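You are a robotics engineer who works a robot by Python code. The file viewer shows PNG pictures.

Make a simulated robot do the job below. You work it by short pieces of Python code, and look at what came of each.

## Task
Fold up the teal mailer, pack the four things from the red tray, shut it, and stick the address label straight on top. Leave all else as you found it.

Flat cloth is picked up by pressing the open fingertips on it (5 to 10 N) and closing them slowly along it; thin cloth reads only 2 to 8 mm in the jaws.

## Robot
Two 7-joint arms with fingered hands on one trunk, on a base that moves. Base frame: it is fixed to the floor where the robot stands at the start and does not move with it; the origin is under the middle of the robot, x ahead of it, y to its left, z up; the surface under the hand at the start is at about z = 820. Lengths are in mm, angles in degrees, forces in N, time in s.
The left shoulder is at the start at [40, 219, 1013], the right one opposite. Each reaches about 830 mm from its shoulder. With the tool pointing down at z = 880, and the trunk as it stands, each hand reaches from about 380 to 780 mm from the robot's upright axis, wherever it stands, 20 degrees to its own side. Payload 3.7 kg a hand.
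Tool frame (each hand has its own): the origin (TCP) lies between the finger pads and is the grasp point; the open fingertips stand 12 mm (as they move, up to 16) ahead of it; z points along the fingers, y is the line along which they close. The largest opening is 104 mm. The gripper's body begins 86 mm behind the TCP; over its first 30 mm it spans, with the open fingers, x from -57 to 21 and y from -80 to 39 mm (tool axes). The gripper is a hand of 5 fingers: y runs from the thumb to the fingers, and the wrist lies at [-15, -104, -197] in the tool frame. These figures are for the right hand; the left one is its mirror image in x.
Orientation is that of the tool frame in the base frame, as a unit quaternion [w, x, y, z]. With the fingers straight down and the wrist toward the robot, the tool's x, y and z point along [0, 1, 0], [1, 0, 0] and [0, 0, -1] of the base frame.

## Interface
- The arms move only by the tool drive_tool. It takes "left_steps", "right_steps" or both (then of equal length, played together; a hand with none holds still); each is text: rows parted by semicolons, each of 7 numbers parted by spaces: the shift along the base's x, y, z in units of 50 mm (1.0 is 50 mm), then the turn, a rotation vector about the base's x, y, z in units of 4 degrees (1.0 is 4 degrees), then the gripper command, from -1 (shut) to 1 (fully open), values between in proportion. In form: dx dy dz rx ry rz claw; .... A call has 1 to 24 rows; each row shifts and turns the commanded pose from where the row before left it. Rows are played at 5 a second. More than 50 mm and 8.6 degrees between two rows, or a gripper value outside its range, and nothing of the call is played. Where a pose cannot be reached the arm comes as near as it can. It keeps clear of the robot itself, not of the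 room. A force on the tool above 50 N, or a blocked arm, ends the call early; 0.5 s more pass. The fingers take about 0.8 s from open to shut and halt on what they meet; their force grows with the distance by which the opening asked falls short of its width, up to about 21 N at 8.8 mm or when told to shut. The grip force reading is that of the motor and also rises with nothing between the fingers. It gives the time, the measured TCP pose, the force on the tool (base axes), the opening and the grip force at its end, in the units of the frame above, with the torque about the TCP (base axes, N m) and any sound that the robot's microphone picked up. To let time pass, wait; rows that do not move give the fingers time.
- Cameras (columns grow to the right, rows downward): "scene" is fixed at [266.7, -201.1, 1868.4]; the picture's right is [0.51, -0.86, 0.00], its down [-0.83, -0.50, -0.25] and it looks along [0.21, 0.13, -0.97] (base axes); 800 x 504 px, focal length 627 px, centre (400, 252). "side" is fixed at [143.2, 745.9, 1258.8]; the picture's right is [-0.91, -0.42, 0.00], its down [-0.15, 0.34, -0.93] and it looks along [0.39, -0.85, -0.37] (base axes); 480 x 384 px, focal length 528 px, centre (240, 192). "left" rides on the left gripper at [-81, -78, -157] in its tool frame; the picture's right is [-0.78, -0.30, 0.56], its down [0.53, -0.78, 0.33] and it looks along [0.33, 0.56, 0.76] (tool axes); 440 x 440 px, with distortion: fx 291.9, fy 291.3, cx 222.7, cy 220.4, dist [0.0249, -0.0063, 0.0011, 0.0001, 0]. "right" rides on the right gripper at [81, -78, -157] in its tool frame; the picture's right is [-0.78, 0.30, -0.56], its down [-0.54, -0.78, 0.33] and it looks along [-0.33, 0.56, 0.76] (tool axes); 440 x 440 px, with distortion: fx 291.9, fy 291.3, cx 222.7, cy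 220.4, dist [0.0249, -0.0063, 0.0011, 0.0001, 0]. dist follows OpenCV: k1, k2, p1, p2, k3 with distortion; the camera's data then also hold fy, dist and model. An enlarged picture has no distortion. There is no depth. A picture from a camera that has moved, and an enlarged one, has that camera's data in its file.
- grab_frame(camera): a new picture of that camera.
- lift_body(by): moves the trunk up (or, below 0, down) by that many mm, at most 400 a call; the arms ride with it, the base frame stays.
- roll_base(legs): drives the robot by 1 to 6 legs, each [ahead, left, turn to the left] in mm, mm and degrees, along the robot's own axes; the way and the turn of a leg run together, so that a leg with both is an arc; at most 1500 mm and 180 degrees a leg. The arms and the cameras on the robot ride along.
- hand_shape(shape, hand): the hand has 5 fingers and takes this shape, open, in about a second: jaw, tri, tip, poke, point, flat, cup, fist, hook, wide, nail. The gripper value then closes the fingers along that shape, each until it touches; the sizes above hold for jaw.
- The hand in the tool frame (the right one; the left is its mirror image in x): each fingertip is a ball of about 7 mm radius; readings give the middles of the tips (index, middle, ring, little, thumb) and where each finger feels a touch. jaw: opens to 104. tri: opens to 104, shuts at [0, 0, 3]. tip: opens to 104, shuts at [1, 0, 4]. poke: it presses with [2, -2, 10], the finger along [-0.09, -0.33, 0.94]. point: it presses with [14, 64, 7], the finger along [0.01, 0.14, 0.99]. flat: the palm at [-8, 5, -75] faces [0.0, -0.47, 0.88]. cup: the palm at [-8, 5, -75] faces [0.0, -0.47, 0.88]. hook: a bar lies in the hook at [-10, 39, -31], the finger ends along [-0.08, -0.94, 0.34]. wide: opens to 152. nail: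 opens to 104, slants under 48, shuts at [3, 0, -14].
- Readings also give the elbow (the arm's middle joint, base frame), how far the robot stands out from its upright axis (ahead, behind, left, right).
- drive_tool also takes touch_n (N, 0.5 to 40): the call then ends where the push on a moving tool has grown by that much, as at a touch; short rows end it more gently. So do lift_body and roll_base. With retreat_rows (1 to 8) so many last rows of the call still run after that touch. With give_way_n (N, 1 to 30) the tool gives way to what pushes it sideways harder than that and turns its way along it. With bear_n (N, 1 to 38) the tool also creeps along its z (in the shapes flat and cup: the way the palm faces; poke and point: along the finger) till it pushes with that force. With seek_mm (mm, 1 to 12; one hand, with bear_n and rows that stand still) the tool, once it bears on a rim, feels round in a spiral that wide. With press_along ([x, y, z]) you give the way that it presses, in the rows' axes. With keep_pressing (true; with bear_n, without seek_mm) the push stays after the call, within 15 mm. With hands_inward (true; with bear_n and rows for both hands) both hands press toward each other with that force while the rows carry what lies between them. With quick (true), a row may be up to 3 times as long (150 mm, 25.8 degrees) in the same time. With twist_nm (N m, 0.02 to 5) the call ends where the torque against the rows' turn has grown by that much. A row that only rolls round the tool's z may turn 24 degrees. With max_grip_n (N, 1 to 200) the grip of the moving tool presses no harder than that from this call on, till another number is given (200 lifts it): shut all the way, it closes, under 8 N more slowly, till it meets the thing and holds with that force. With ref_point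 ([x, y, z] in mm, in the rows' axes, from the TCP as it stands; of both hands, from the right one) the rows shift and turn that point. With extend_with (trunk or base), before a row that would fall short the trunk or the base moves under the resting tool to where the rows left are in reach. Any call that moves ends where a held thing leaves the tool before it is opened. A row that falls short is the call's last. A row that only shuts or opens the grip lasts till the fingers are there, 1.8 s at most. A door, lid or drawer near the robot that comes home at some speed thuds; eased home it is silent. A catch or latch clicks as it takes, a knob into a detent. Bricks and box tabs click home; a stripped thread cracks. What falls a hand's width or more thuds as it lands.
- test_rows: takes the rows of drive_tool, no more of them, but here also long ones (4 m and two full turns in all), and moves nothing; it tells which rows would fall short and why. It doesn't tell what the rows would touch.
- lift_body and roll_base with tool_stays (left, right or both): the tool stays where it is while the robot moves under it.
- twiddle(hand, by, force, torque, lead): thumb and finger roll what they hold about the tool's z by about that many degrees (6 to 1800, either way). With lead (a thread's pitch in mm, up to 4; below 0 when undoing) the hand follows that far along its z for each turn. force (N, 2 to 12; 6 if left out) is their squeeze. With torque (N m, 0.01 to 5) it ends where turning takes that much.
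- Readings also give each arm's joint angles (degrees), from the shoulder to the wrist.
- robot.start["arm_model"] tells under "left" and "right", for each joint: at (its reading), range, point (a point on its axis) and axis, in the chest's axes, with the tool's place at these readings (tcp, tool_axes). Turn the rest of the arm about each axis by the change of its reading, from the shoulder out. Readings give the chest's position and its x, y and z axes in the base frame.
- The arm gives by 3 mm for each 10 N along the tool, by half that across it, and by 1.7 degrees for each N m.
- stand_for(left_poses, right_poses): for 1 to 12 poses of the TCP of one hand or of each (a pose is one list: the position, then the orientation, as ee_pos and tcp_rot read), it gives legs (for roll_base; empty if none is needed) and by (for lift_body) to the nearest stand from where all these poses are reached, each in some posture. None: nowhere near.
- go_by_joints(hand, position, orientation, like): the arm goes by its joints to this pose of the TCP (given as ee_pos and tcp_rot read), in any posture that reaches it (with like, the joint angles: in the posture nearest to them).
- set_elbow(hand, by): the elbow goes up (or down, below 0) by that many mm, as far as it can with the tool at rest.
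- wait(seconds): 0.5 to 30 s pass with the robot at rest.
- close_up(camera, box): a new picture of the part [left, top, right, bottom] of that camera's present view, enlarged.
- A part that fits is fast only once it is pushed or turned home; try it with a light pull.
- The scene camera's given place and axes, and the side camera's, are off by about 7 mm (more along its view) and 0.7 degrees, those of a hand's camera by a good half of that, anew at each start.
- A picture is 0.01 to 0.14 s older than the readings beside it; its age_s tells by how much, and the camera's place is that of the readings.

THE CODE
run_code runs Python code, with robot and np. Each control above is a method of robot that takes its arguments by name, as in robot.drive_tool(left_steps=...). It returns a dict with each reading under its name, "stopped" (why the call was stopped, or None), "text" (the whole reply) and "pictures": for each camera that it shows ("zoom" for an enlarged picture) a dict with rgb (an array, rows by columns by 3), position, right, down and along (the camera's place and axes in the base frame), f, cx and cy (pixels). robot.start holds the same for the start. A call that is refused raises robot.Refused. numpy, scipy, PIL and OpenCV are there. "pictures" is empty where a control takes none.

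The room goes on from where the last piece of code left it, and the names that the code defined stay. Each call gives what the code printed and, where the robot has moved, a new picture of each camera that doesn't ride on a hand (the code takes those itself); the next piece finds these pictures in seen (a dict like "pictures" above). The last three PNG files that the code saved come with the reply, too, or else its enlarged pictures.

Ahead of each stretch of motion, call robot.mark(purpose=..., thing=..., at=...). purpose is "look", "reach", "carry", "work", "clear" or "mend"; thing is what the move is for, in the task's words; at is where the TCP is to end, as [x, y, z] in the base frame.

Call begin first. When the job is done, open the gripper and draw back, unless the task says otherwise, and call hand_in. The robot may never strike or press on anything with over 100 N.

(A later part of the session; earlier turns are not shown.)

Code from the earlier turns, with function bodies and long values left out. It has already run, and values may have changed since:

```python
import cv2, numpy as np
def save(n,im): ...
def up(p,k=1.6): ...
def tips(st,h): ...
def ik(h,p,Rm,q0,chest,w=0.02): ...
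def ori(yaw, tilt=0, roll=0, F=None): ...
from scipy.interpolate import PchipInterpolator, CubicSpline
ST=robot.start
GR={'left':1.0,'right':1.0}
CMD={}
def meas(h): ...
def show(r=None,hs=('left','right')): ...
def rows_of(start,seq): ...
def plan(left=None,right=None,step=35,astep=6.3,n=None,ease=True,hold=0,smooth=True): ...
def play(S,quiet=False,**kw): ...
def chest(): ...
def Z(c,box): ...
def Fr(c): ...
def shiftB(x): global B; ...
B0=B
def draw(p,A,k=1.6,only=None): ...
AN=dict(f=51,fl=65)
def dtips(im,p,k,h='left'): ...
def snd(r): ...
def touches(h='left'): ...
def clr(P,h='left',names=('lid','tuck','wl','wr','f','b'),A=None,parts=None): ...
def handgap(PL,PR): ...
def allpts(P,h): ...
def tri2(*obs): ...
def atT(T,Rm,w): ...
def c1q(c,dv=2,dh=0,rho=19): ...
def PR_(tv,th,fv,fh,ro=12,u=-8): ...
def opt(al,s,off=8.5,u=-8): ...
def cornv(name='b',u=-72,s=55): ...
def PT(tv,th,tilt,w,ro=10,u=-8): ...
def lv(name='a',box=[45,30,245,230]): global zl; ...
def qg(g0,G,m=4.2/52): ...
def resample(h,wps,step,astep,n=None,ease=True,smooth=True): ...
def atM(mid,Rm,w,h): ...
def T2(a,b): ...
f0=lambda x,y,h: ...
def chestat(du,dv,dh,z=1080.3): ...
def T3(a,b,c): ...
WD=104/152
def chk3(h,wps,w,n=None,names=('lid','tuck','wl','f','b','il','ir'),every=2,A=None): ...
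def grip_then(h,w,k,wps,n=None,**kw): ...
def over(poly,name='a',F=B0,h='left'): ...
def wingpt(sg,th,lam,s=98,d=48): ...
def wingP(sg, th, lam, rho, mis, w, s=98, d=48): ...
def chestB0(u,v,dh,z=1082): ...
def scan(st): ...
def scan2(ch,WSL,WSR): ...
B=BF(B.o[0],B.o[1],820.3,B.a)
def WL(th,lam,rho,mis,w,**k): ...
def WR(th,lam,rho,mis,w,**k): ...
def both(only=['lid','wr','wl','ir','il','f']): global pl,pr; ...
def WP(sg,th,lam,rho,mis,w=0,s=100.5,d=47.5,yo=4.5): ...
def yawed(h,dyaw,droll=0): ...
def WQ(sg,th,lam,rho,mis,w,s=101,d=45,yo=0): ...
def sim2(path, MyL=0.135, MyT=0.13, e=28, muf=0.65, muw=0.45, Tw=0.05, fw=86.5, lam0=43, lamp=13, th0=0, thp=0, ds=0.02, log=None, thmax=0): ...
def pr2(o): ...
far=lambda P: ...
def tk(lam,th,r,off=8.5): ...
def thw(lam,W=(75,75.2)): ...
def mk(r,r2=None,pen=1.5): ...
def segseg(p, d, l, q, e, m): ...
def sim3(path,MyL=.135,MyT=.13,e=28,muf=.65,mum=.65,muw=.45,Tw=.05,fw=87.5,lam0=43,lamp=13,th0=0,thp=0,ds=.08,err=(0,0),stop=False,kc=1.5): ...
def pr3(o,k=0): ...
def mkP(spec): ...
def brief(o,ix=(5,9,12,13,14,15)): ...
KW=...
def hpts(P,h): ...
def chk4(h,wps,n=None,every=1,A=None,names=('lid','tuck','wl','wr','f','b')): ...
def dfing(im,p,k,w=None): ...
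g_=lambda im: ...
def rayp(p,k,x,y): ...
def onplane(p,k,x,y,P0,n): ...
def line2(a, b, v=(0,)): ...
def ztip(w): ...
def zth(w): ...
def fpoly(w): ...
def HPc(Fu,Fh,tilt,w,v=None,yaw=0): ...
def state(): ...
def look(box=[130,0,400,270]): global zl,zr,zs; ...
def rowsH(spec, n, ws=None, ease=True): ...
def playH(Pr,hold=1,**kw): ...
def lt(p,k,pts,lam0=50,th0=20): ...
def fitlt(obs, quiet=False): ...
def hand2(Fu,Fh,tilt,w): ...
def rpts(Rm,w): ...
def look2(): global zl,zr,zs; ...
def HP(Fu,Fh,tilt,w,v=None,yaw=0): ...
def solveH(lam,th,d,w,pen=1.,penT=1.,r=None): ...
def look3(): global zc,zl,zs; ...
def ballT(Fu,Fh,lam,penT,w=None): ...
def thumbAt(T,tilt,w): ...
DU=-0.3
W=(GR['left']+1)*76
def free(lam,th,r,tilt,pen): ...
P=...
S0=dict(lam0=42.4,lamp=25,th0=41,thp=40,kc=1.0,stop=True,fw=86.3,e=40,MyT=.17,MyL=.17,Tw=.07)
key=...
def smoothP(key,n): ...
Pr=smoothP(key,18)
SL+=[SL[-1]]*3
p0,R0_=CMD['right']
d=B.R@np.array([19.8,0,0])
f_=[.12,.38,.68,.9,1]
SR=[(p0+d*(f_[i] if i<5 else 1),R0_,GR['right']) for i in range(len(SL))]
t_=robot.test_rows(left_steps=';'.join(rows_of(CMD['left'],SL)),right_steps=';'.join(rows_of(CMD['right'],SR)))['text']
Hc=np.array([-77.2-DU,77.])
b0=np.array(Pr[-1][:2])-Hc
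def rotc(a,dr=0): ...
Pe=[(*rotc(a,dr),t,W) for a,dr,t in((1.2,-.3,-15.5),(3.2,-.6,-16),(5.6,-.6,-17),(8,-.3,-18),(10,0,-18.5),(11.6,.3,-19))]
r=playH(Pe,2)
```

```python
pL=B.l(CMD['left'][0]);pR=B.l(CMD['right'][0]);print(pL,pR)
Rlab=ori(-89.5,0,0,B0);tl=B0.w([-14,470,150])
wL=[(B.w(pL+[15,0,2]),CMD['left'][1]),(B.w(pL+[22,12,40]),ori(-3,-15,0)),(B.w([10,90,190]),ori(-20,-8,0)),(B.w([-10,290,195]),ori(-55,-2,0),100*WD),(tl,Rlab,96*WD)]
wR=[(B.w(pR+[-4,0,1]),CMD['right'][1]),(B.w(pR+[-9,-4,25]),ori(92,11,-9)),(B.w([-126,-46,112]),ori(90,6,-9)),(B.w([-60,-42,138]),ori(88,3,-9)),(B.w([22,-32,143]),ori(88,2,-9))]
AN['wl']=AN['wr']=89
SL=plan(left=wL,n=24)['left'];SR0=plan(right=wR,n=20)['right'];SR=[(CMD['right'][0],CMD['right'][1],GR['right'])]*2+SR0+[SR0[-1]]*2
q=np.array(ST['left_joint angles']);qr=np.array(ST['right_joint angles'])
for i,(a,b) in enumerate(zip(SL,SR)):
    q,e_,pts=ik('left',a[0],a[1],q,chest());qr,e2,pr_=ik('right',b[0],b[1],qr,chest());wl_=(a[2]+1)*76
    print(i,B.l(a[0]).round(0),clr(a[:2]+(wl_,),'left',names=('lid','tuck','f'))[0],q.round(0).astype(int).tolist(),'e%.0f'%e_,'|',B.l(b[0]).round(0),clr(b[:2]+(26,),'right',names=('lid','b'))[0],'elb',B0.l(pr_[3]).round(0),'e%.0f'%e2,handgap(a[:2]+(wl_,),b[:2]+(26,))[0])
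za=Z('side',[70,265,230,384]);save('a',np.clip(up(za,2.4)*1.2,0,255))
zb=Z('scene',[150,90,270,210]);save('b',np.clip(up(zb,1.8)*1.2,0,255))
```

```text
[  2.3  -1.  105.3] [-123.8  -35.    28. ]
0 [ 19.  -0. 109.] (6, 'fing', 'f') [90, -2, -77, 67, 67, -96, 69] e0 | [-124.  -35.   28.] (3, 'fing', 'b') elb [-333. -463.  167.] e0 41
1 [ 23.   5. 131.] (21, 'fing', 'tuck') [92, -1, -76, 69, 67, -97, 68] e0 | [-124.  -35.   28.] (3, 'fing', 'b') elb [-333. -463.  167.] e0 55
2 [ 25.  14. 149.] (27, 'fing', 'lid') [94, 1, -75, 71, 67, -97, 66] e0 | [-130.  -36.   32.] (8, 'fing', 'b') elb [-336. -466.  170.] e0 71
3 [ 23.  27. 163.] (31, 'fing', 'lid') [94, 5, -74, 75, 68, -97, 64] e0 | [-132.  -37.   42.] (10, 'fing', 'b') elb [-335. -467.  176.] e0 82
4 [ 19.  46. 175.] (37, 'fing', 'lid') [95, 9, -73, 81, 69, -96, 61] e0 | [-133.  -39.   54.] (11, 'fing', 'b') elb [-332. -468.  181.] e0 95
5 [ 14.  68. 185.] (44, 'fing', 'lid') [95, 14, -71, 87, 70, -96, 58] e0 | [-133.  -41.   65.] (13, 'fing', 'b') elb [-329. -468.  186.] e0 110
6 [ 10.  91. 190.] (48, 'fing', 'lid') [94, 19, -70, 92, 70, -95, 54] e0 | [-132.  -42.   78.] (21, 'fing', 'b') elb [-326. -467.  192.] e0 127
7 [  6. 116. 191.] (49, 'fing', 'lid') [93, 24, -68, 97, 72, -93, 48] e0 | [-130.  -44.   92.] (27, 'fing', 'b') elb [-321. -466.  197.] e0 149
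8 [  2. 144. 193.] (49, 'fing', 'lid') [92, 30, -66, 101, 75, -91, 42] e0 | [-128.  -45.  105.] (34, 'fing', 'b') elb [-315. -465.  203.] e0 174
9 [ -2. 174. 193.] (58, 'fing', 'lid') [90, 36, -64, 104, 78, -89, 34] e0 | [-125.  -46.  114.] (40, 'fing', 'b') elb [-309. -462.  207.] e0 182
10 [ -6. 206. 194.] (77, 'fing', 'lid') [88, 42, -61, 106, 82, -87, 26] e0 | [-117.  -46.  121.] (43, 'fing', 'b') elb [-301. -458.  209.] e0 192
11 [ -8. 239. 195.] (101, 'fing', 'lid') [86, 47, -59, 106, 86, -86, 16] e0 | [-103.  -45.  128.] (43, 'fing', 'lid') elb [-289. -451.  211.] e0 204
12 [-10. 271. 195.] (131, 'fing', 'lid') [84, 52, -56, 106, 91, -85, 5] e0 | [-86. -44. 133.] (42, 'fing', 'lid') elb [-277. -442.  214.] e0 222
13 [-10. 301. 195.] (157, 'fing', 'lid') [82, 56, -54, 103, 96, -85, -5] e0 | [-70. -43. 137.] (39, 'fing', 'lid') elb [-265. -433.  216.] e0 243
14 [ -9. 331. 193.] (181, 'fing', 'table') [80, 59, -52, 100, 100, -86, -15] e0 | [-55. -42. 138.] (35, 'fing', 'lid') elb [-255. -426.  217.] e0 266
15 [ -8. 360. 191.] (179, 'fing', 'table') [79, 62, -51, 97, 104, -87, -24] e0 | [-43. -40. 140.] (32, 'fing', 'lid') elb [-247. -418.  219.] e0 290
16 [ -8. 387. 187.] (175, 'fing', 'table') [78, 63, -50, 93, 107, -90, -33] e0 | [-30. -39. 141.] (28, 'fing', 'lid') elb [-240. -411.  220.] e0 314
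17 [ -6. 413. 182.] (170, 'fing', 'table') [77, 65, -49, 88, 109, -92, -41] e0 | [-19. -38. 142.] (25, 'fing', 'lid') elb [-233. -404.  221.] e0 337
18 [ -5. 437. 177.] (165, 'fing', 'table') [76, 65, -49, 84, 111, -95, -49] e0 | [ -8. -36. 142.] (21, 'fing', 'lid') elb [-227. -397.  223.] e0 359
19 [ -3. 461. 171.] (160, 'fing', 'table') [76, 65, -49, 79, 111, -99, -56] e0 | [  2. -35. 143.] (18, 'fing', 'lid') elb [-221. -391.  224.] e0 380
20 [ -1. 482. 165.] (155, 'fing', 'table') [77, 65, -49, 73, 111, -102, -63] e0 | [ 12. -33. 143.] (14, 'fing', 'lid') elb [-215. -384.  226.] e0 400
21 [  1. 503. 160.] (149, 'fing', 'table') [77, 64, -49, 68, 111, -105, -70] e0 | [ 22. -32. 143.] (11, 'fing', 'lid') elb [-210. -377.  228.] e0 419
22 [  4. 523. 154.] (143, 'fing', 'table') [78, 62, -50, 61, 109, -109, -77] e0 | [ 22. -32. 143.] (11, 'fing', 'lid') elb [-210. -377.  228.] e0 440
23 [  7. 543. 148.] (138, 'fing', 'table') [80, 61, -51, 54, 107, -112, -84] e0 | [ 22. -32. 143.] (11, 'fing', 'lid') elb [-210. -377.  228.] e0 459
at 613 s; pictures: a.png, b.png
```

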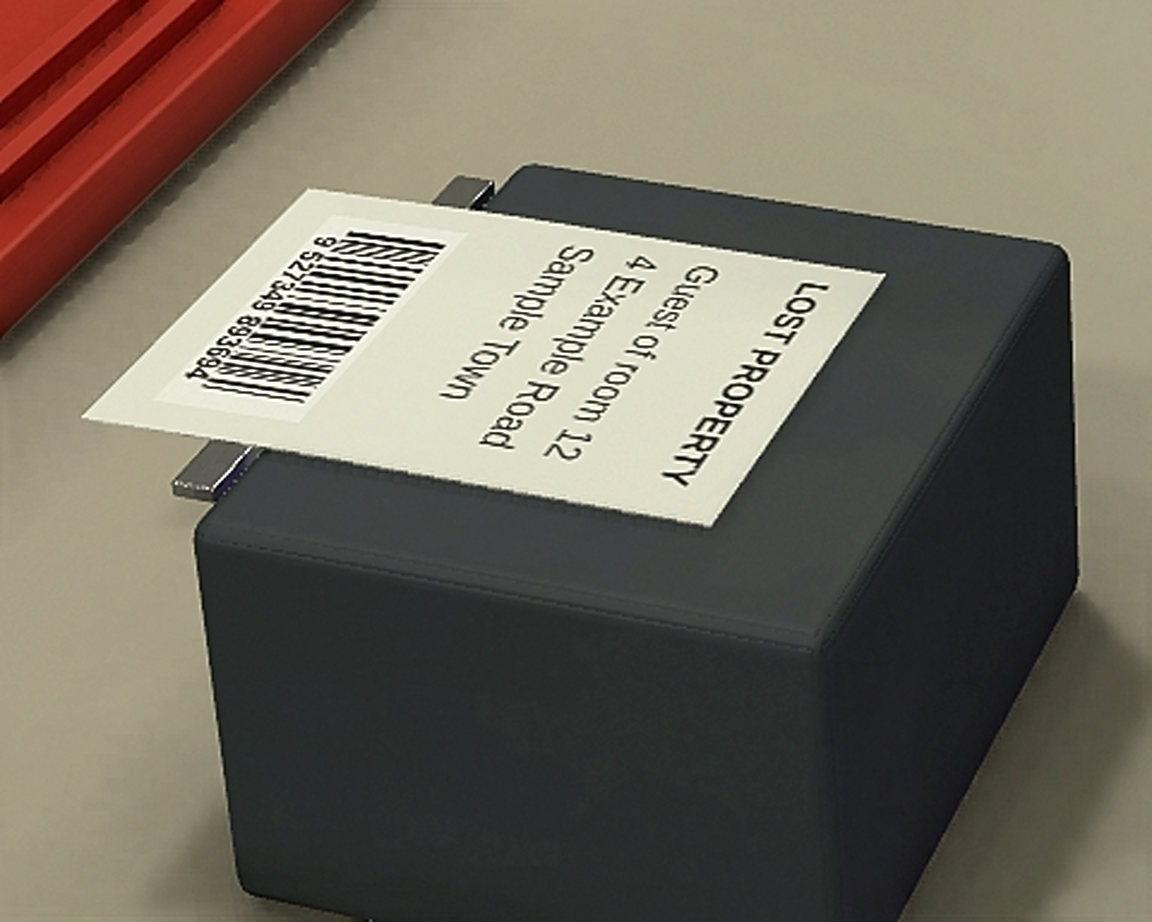

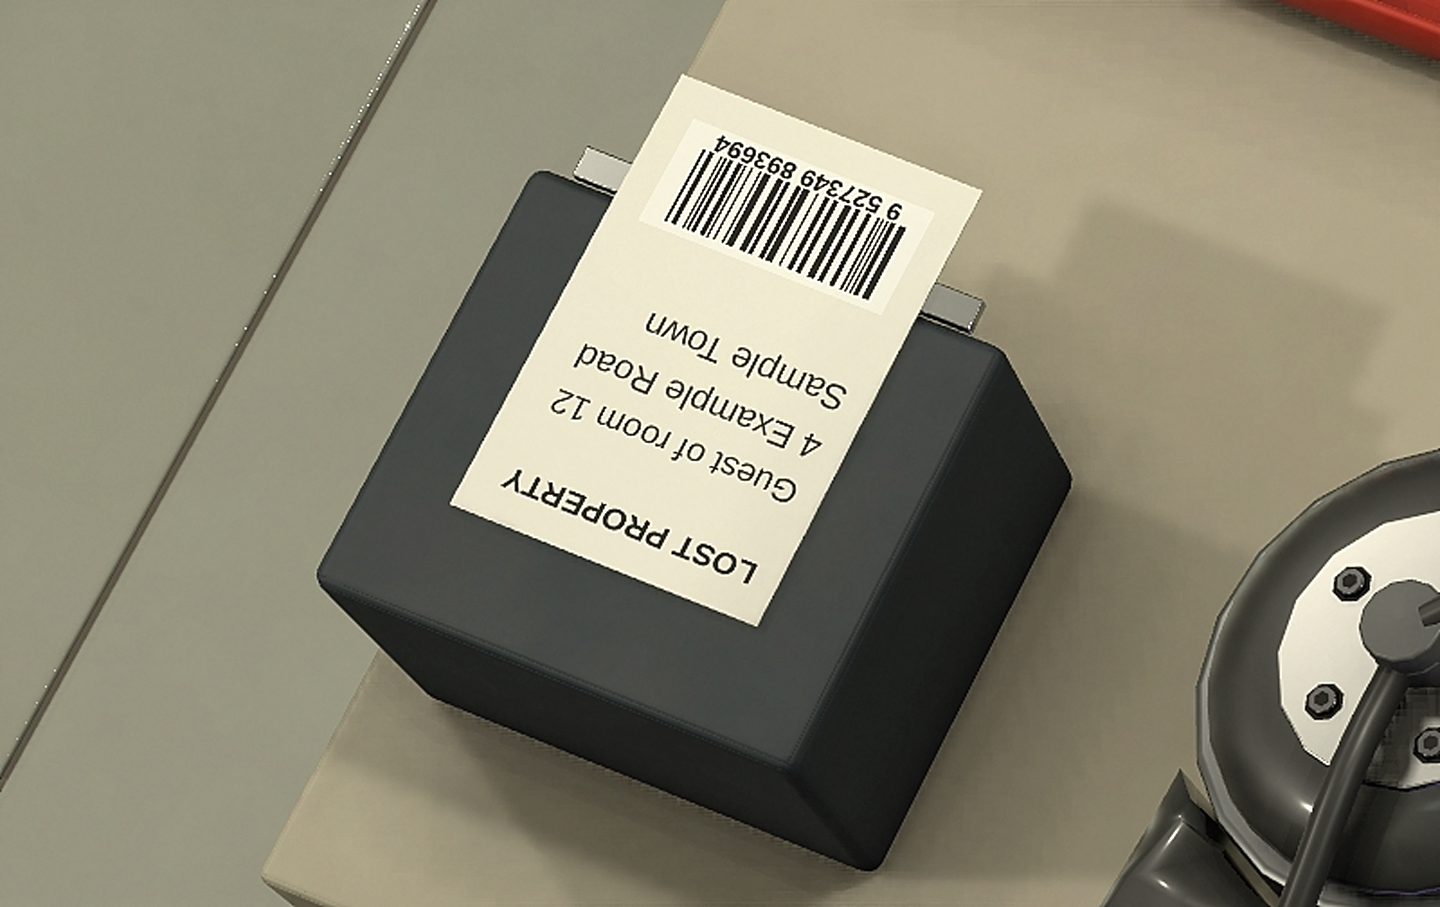

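```python
pl0,Rl0=CMD['left'];pr0,Rr0=CMD['right']
preL=[(pl0+B.R@np.array(d,float),Rl0,GR['left']) for d in([3,0,.3],[8,0,1],[14,0,2.5])]
preR=[(pr0+B.R@np.array(d,float),Rr0,GR['right']) for d in([-1,0,0],[-3,0,.5],[-6,0,1.5])]
sv_=dict(CMD);CMD['left']=preL[-1][:2];CMD['right']=preR[-1][:2]
SLa=preL+plan(left=wL[1:],n=24)['left'];SRa=preR+plan(right=wR[1:],n=17)['right'];CMD.update(sv_)
k1=7
robot.mark(purpose='clear',thing="the mailer's tuck flap",at=SLa[k1-1][0].tolist())
r=play({'left':SLa[:k1],'right':SRa[:k1]});snd(r)
look3()
```

```text
t 615.7 stopped None {}
  left tcp [ 21.1  38.1 170.2] err [-0.3  0.7 -0.1] F [0.8 0.3 0.5] w 122.8 gf 0.1 elbow [-124.  338.  308.] q [ 97.   7. -77.  78.  72. -94.  63.]
    tips [[85.7, 21.1, 159.9], [88.8, 37.3, 157.3], [93.5, 52.7, 160.7], [97.0, 68.3, 181.5], [-43.2, 49.5, 188.8]]
  right tcp [-133.7  -41.7   79.6] err [-1.8  0.6  0.8] F [-0.5 -0.6  0.2] w 26.5 gf 0.1 elbow [-342. -379.  188.] q [ 60.  61. -55. 121. 108. -65. -47.]
    tips [[-139.4, -21.2, 77.7], [-122.7, -21.0, 80.0], [-106.5, -21.5, 85.9], [-94.0, -19.9, 101.5], [-132.2, -62.2, 73.8]]
sound: []
at 616 s; pictures: scene, side, a.png, b.png, c.png
```

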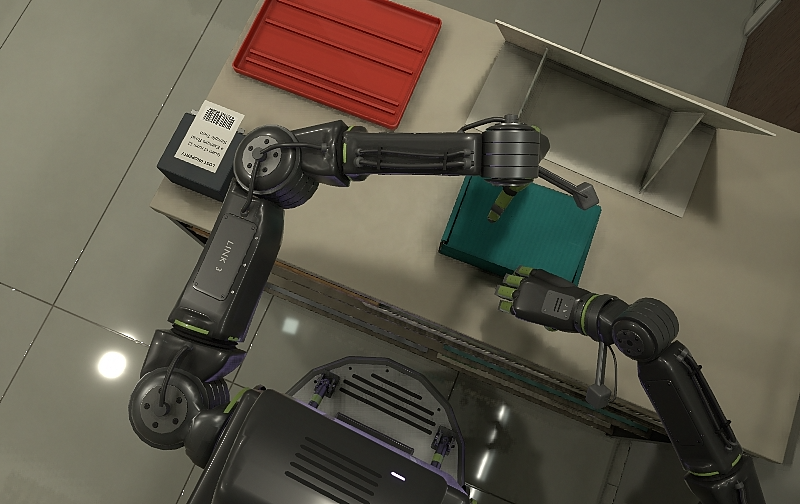

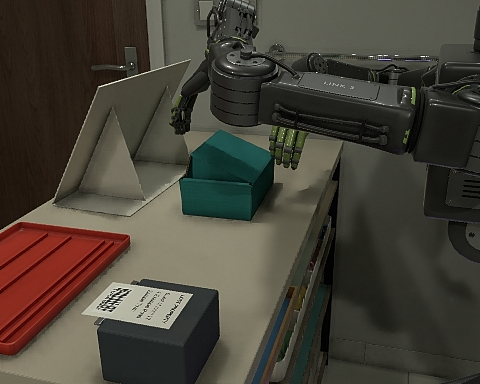

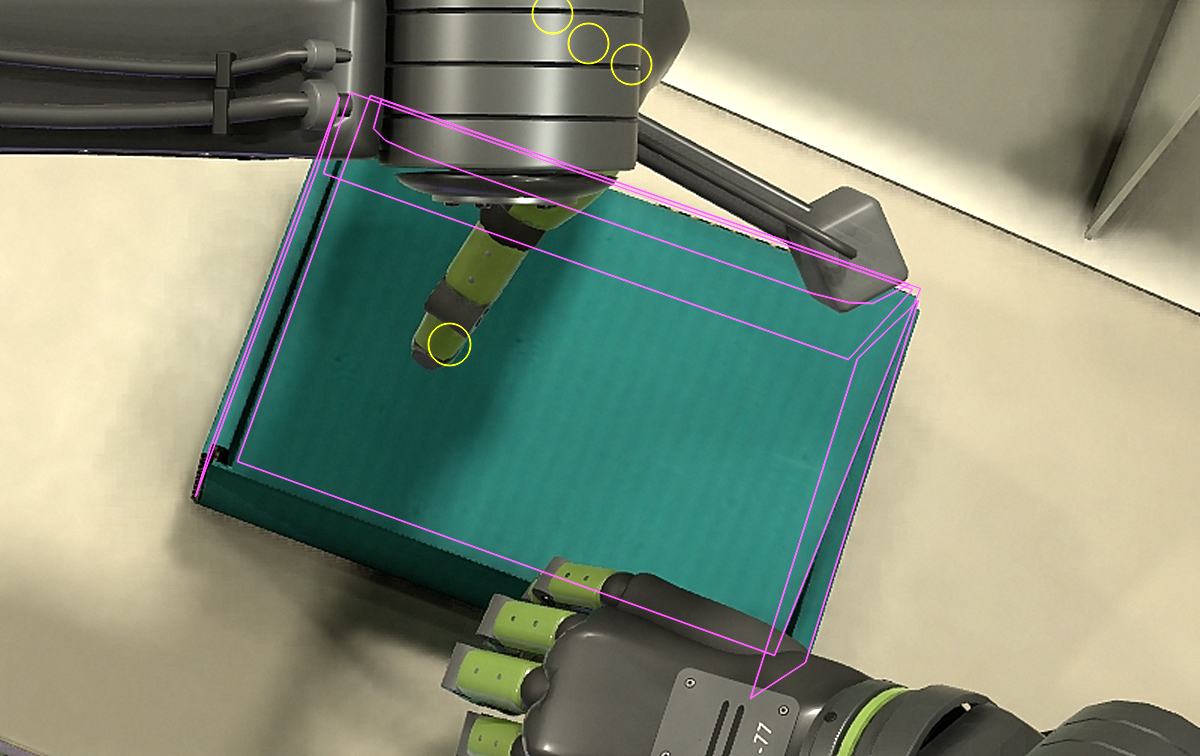

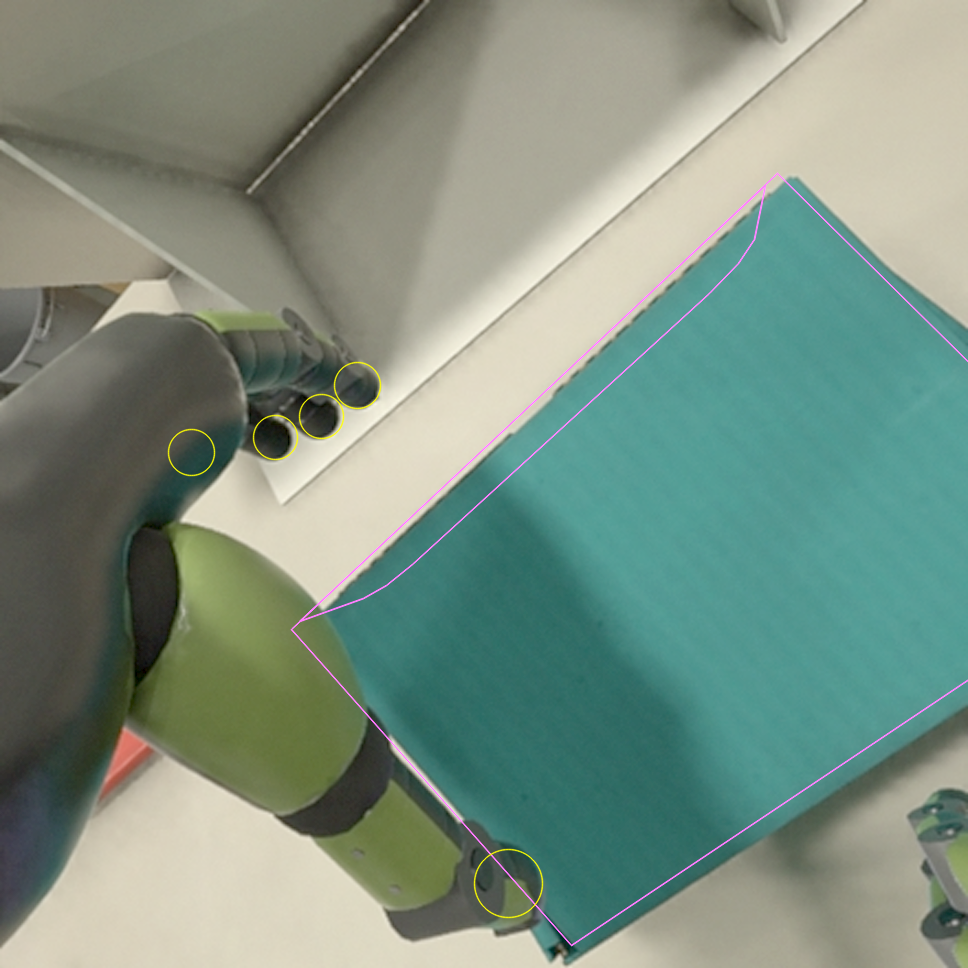

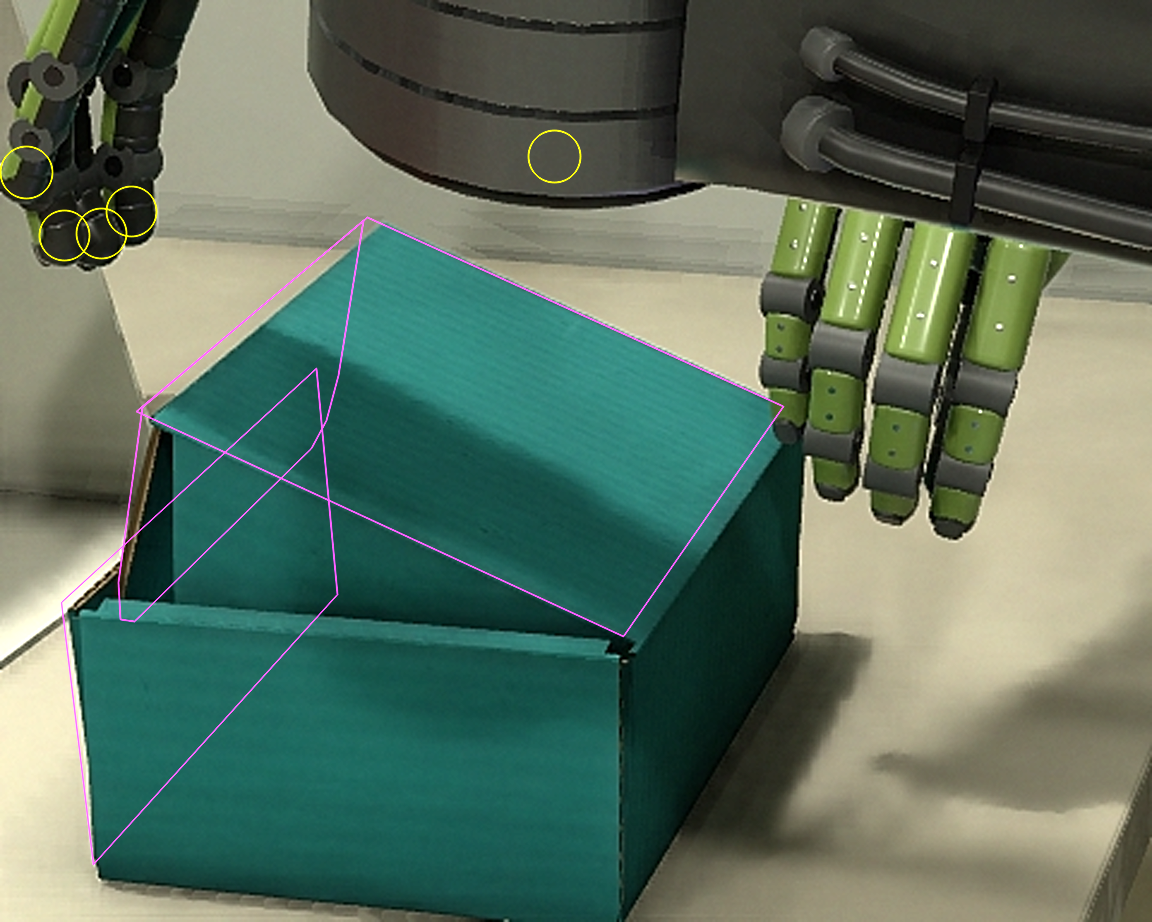

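```python
shiftB([-2.7,0,0])
wR=[(B.w([-118,-45,118]),ori(90,6,-9)),(B.w([-55,-40,140]),ori(88,3,-9)),(B.w([14,-28,141]),ori(88,1,-11)),(B.w([25,-24,128]),ori(88,0,-10)),(B.w([31,-24,108]),ori(88,0,-4)),(B.w([34,-24,88]),ori(88,0,3))]
wL=[(B.w([10,110,195]),ori(-22,-8,0)),(B.w([-10,300,195]),ori(-55,-2,0),104*WD),(B0.w([-14,470,140]),Rlab,100*WD)]
SR=plan(right=wR[:3],n=10)['right'];sv_=dict(CMD);CMD['right']=SR[-1][:2];SR+=plan(right=wR[3:],n=12)['right'];CMD.update(sv_);SR+=[SR[-1]]*2
SL=plan(left=wL,n=22)['left'];SL+=[SL[-1]]*2
print([handgap(a[:2]+(122,),b[:2]+(26,))[0] for a,b in zip(SL[:8],SR)],[clr(b[:2]+(26,),'right',names=('lid','b'))[0][0] for b in SR[:12]])
t_=robot.test_rows(left_steps=';'.join(rows_of(CMD['left'],SL)),right_steps=';'.join(rows_of(CMD['right'],SR)))['text'];print(t_[:300])
if t_.startswith('every row'):
    robot.mark(purpose='work',thing="shut the mailer's lid",at=SR[-1][0].tolist())
    r=play({'left':SL,'right':SR});snd(r);touches('right')
    AN.update(lid=92,tuck=86)
    zs=Z('side',[165,130,295,234]);save('c',np.clip(draw(zs,AN,2.4,only=['lid'])*1.8,0,255))
    zl=Fr('left');save('b',dtips(up(zl,2.2).copy(),zl,2.2))
    zr=Fr('right');save('a',g_(up(zr,2.2)))
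```

```text
[82, 94, 109, 127, 128, 122, 126, 139] [27, 36, 42, 44, 42, 36, 29, 23, 18, 13, 6, 0]
every row is in reach
left fingertips at the last pose, as now bent (base frame): [[535.0, 235.0, 961.0], [552.0, 236.0, 959.0], [568.0, 237.0, 963.0], [583.0, 243.0, 983.0], [521.0, 369.0, 962.0]]
right fingertips at the last pose, as now bent (base frame): [[644.0, -235.0, 904.0], [660.0, -232.0, 
t 621.6 stopped None {'left_mean force': [-0.06, 0.18, -0.02], 'right_mean force': [0.14, 0.4, 2.08], 'right_touch': [None, [-16.1, 17.4, 12.0], None, None, None]}
  left tcp [  8.5 543.4 140.6] err [-1.1  0.7  2.6] F [0.  0.1 0.1] w 97.9 gf 0.1 elbow [-253.  597.  250.] q [  80.   62.  -54.   56.  110. -110.  -84.]
    tips [[1.0, 485.8, 137.5], [17.5, 486.1, 135.9], [33.8, 484.8, 139.3], [50.0, 486.3, 157.8], [10.1, 600.2, 139.0]]
  right tcp [ 33.  -22.   89.6] err [-1.   2.   1.6] F [-0.1  0.7  1.5] w 26.6 gf 0.0 elbow [-198. -259.  214.] q [ 78.  29. -62.  70. 104. -86. -53.]
    tips [[27.8, -1.6, 85.7], [44.7, -2.2, 84.5], [60.9, -1.6, 88.7], [77.3, -0.2, 99.4], [32.4, -43.2, 86.9]]
sound: []
touch 1 [49.  -5.  76.8]
at 622 s; pictures: scene, side, c.png, b.png, a.png
```

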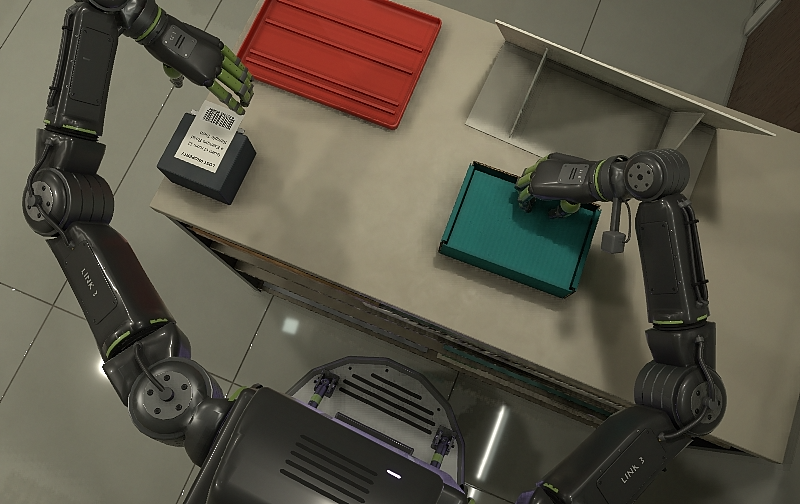

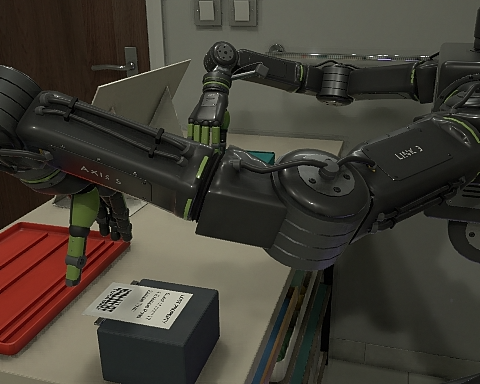

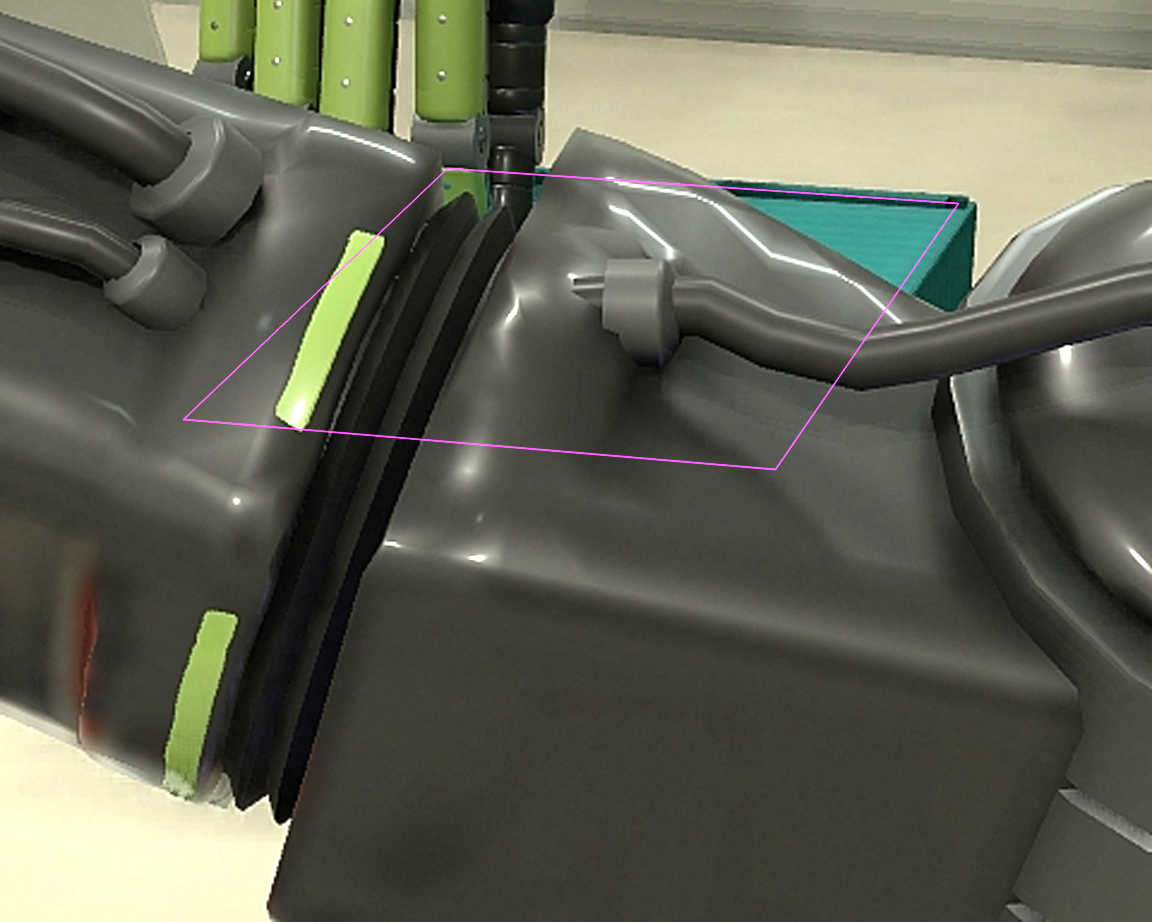

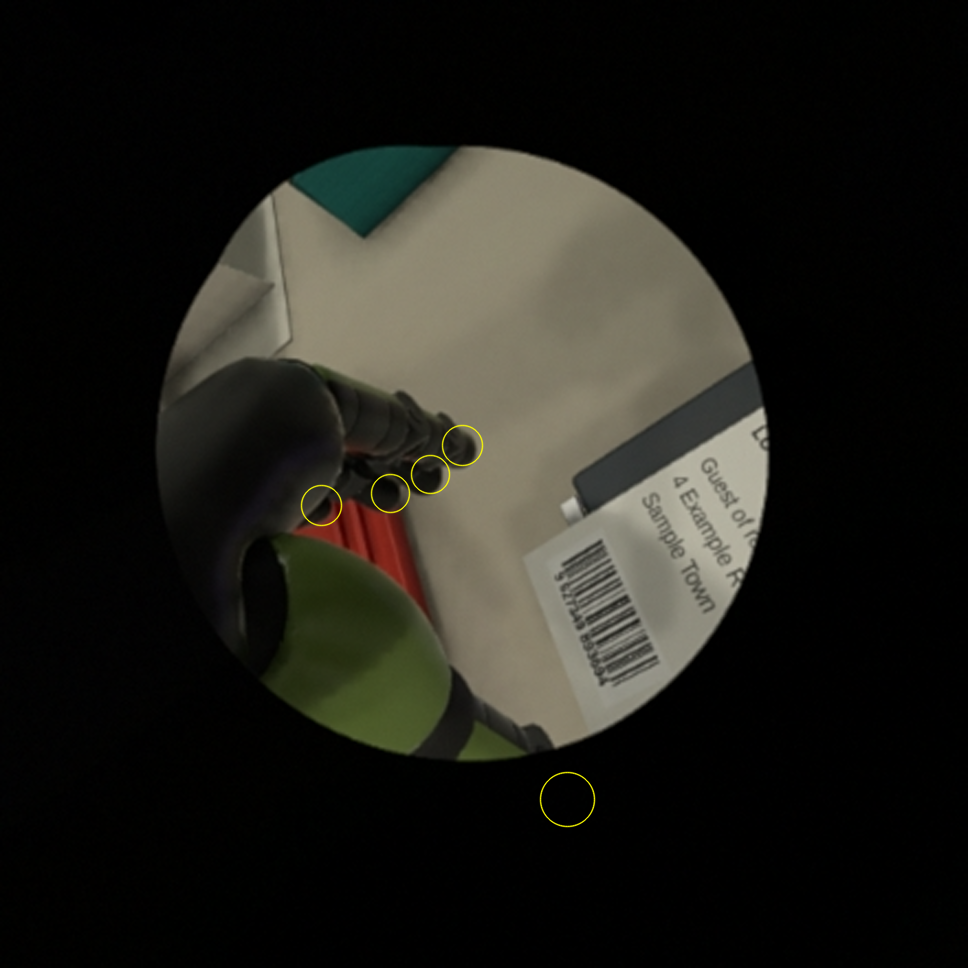

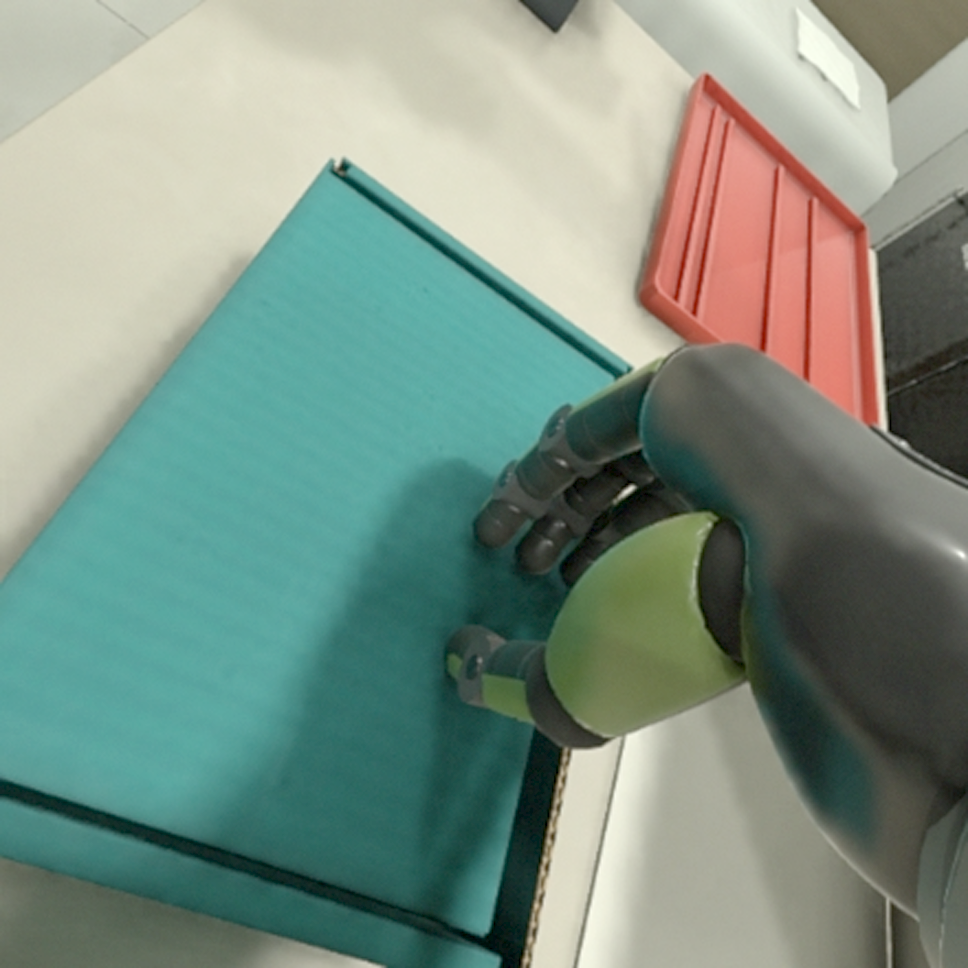

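```python
zc=Z('scene',[430,145,620,310]);save('a',np.clip(up(zc,2)*1.7,0,255))
zb=Z('scene',[150,60,290,210]);save('b',np.clip(dtips(up(zb,1.8).copy(),zb,1.8)*1.2,0,255))
za=Z('side',[40,215,230,367]);save('c',np.clip(dtips(up(za,2.4).copy(),za,2.4)*1.2,0,255))
print(B0.l(tips(ST,'left')).round(1),B0.l(meas('left')[0]))
```

```text
[[-20.4 412.9 139.5]
 [ -3.9 413.8 137.9]
 [ 12.5 413.1 141.3]
 [ 28.6 415.2 159.8]
 [-15.7 527.5 141. ]] [-15.1 470.6 142.6]
at 622 s; pictures: a.png, b.png, c.png
```

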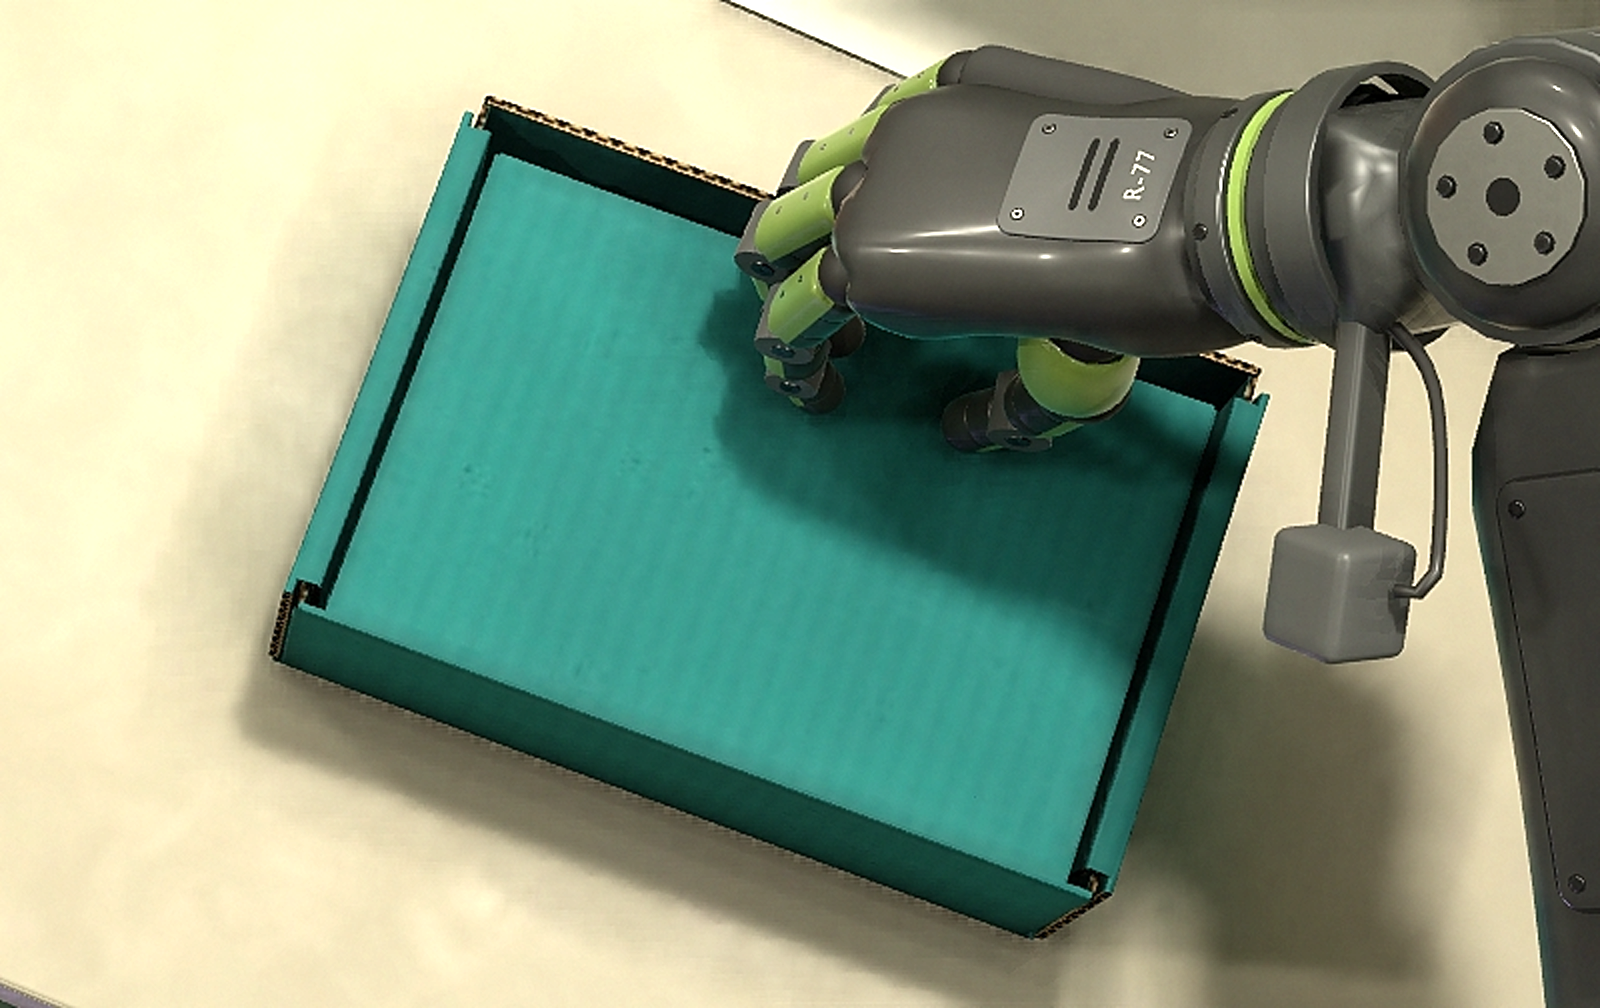

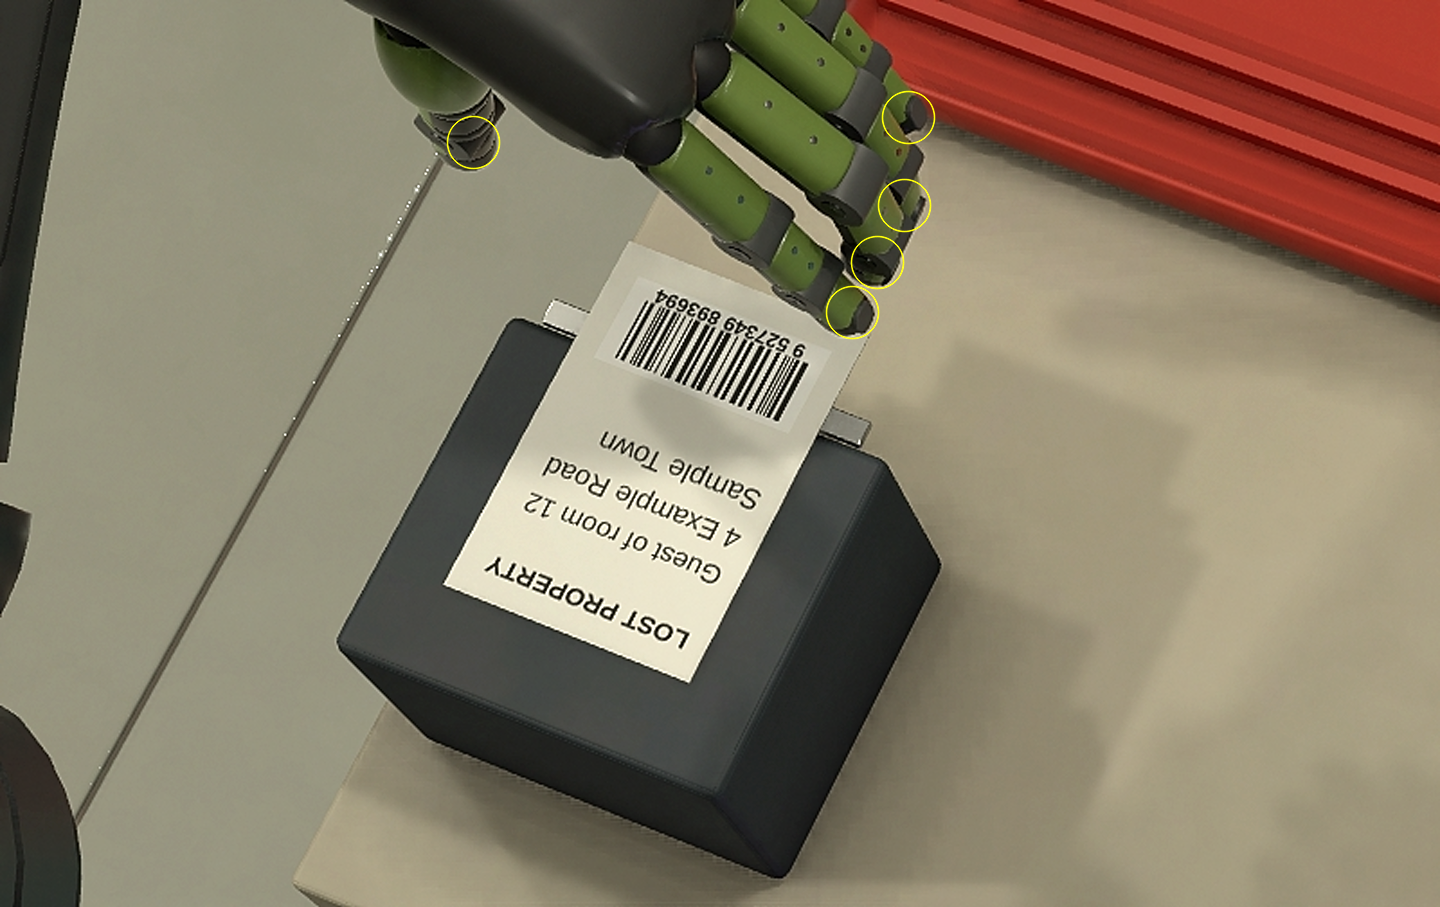

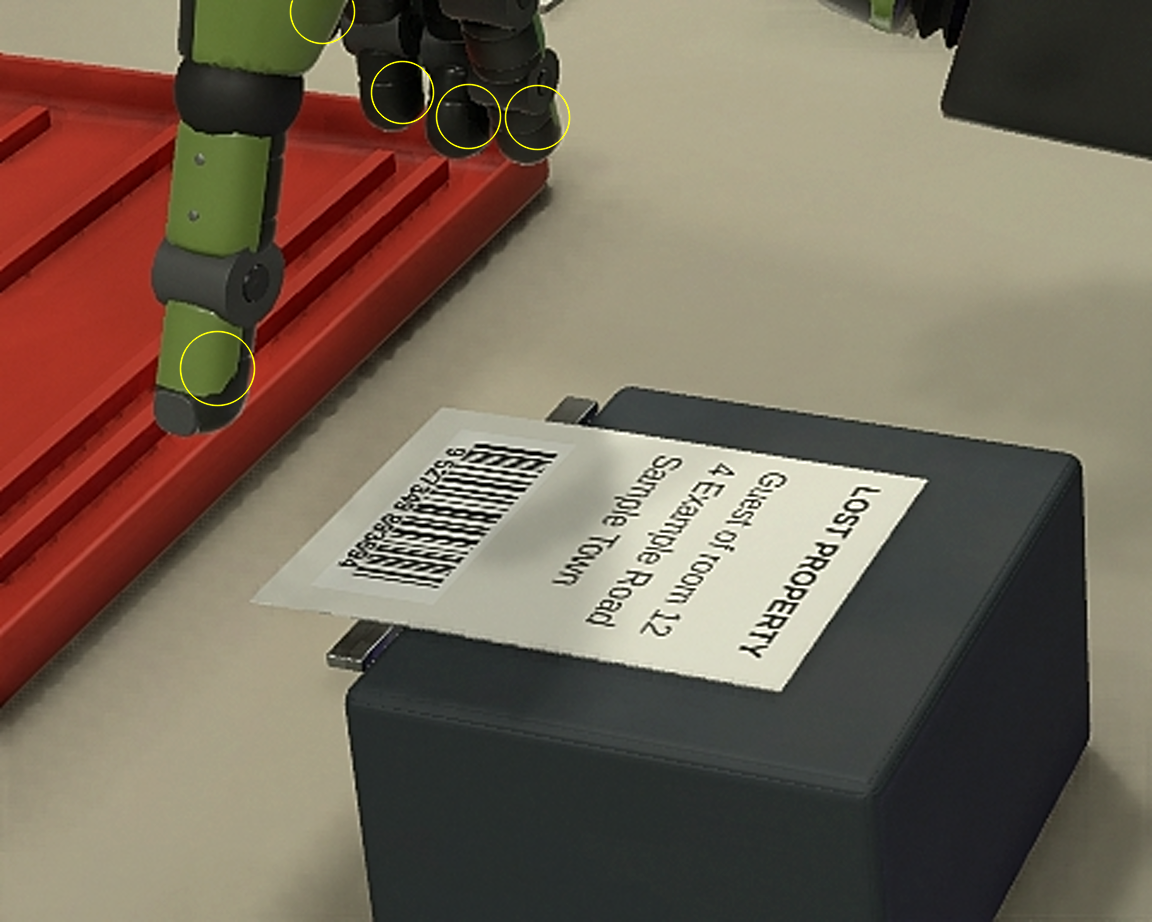

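```python
zl=Z('left',[190,170,360,340]);save('a',dtips(np.clip(up(zl,2.2)*1.4,0,255).astype(np.uint8),zl,2.2))
za2=Z('side',[55,205,145,290]);save('c',np.clip(dtips(up(za2,2.4).copy(),za2,2.4)*1.8,0,255))
print(zl['position'],B0.l(zl['position']))
```

```text
[ 440.5  368.6 1119. ] [-96.2 548.3 300.7]
at 622 s; pictures: a.png, c.png
```

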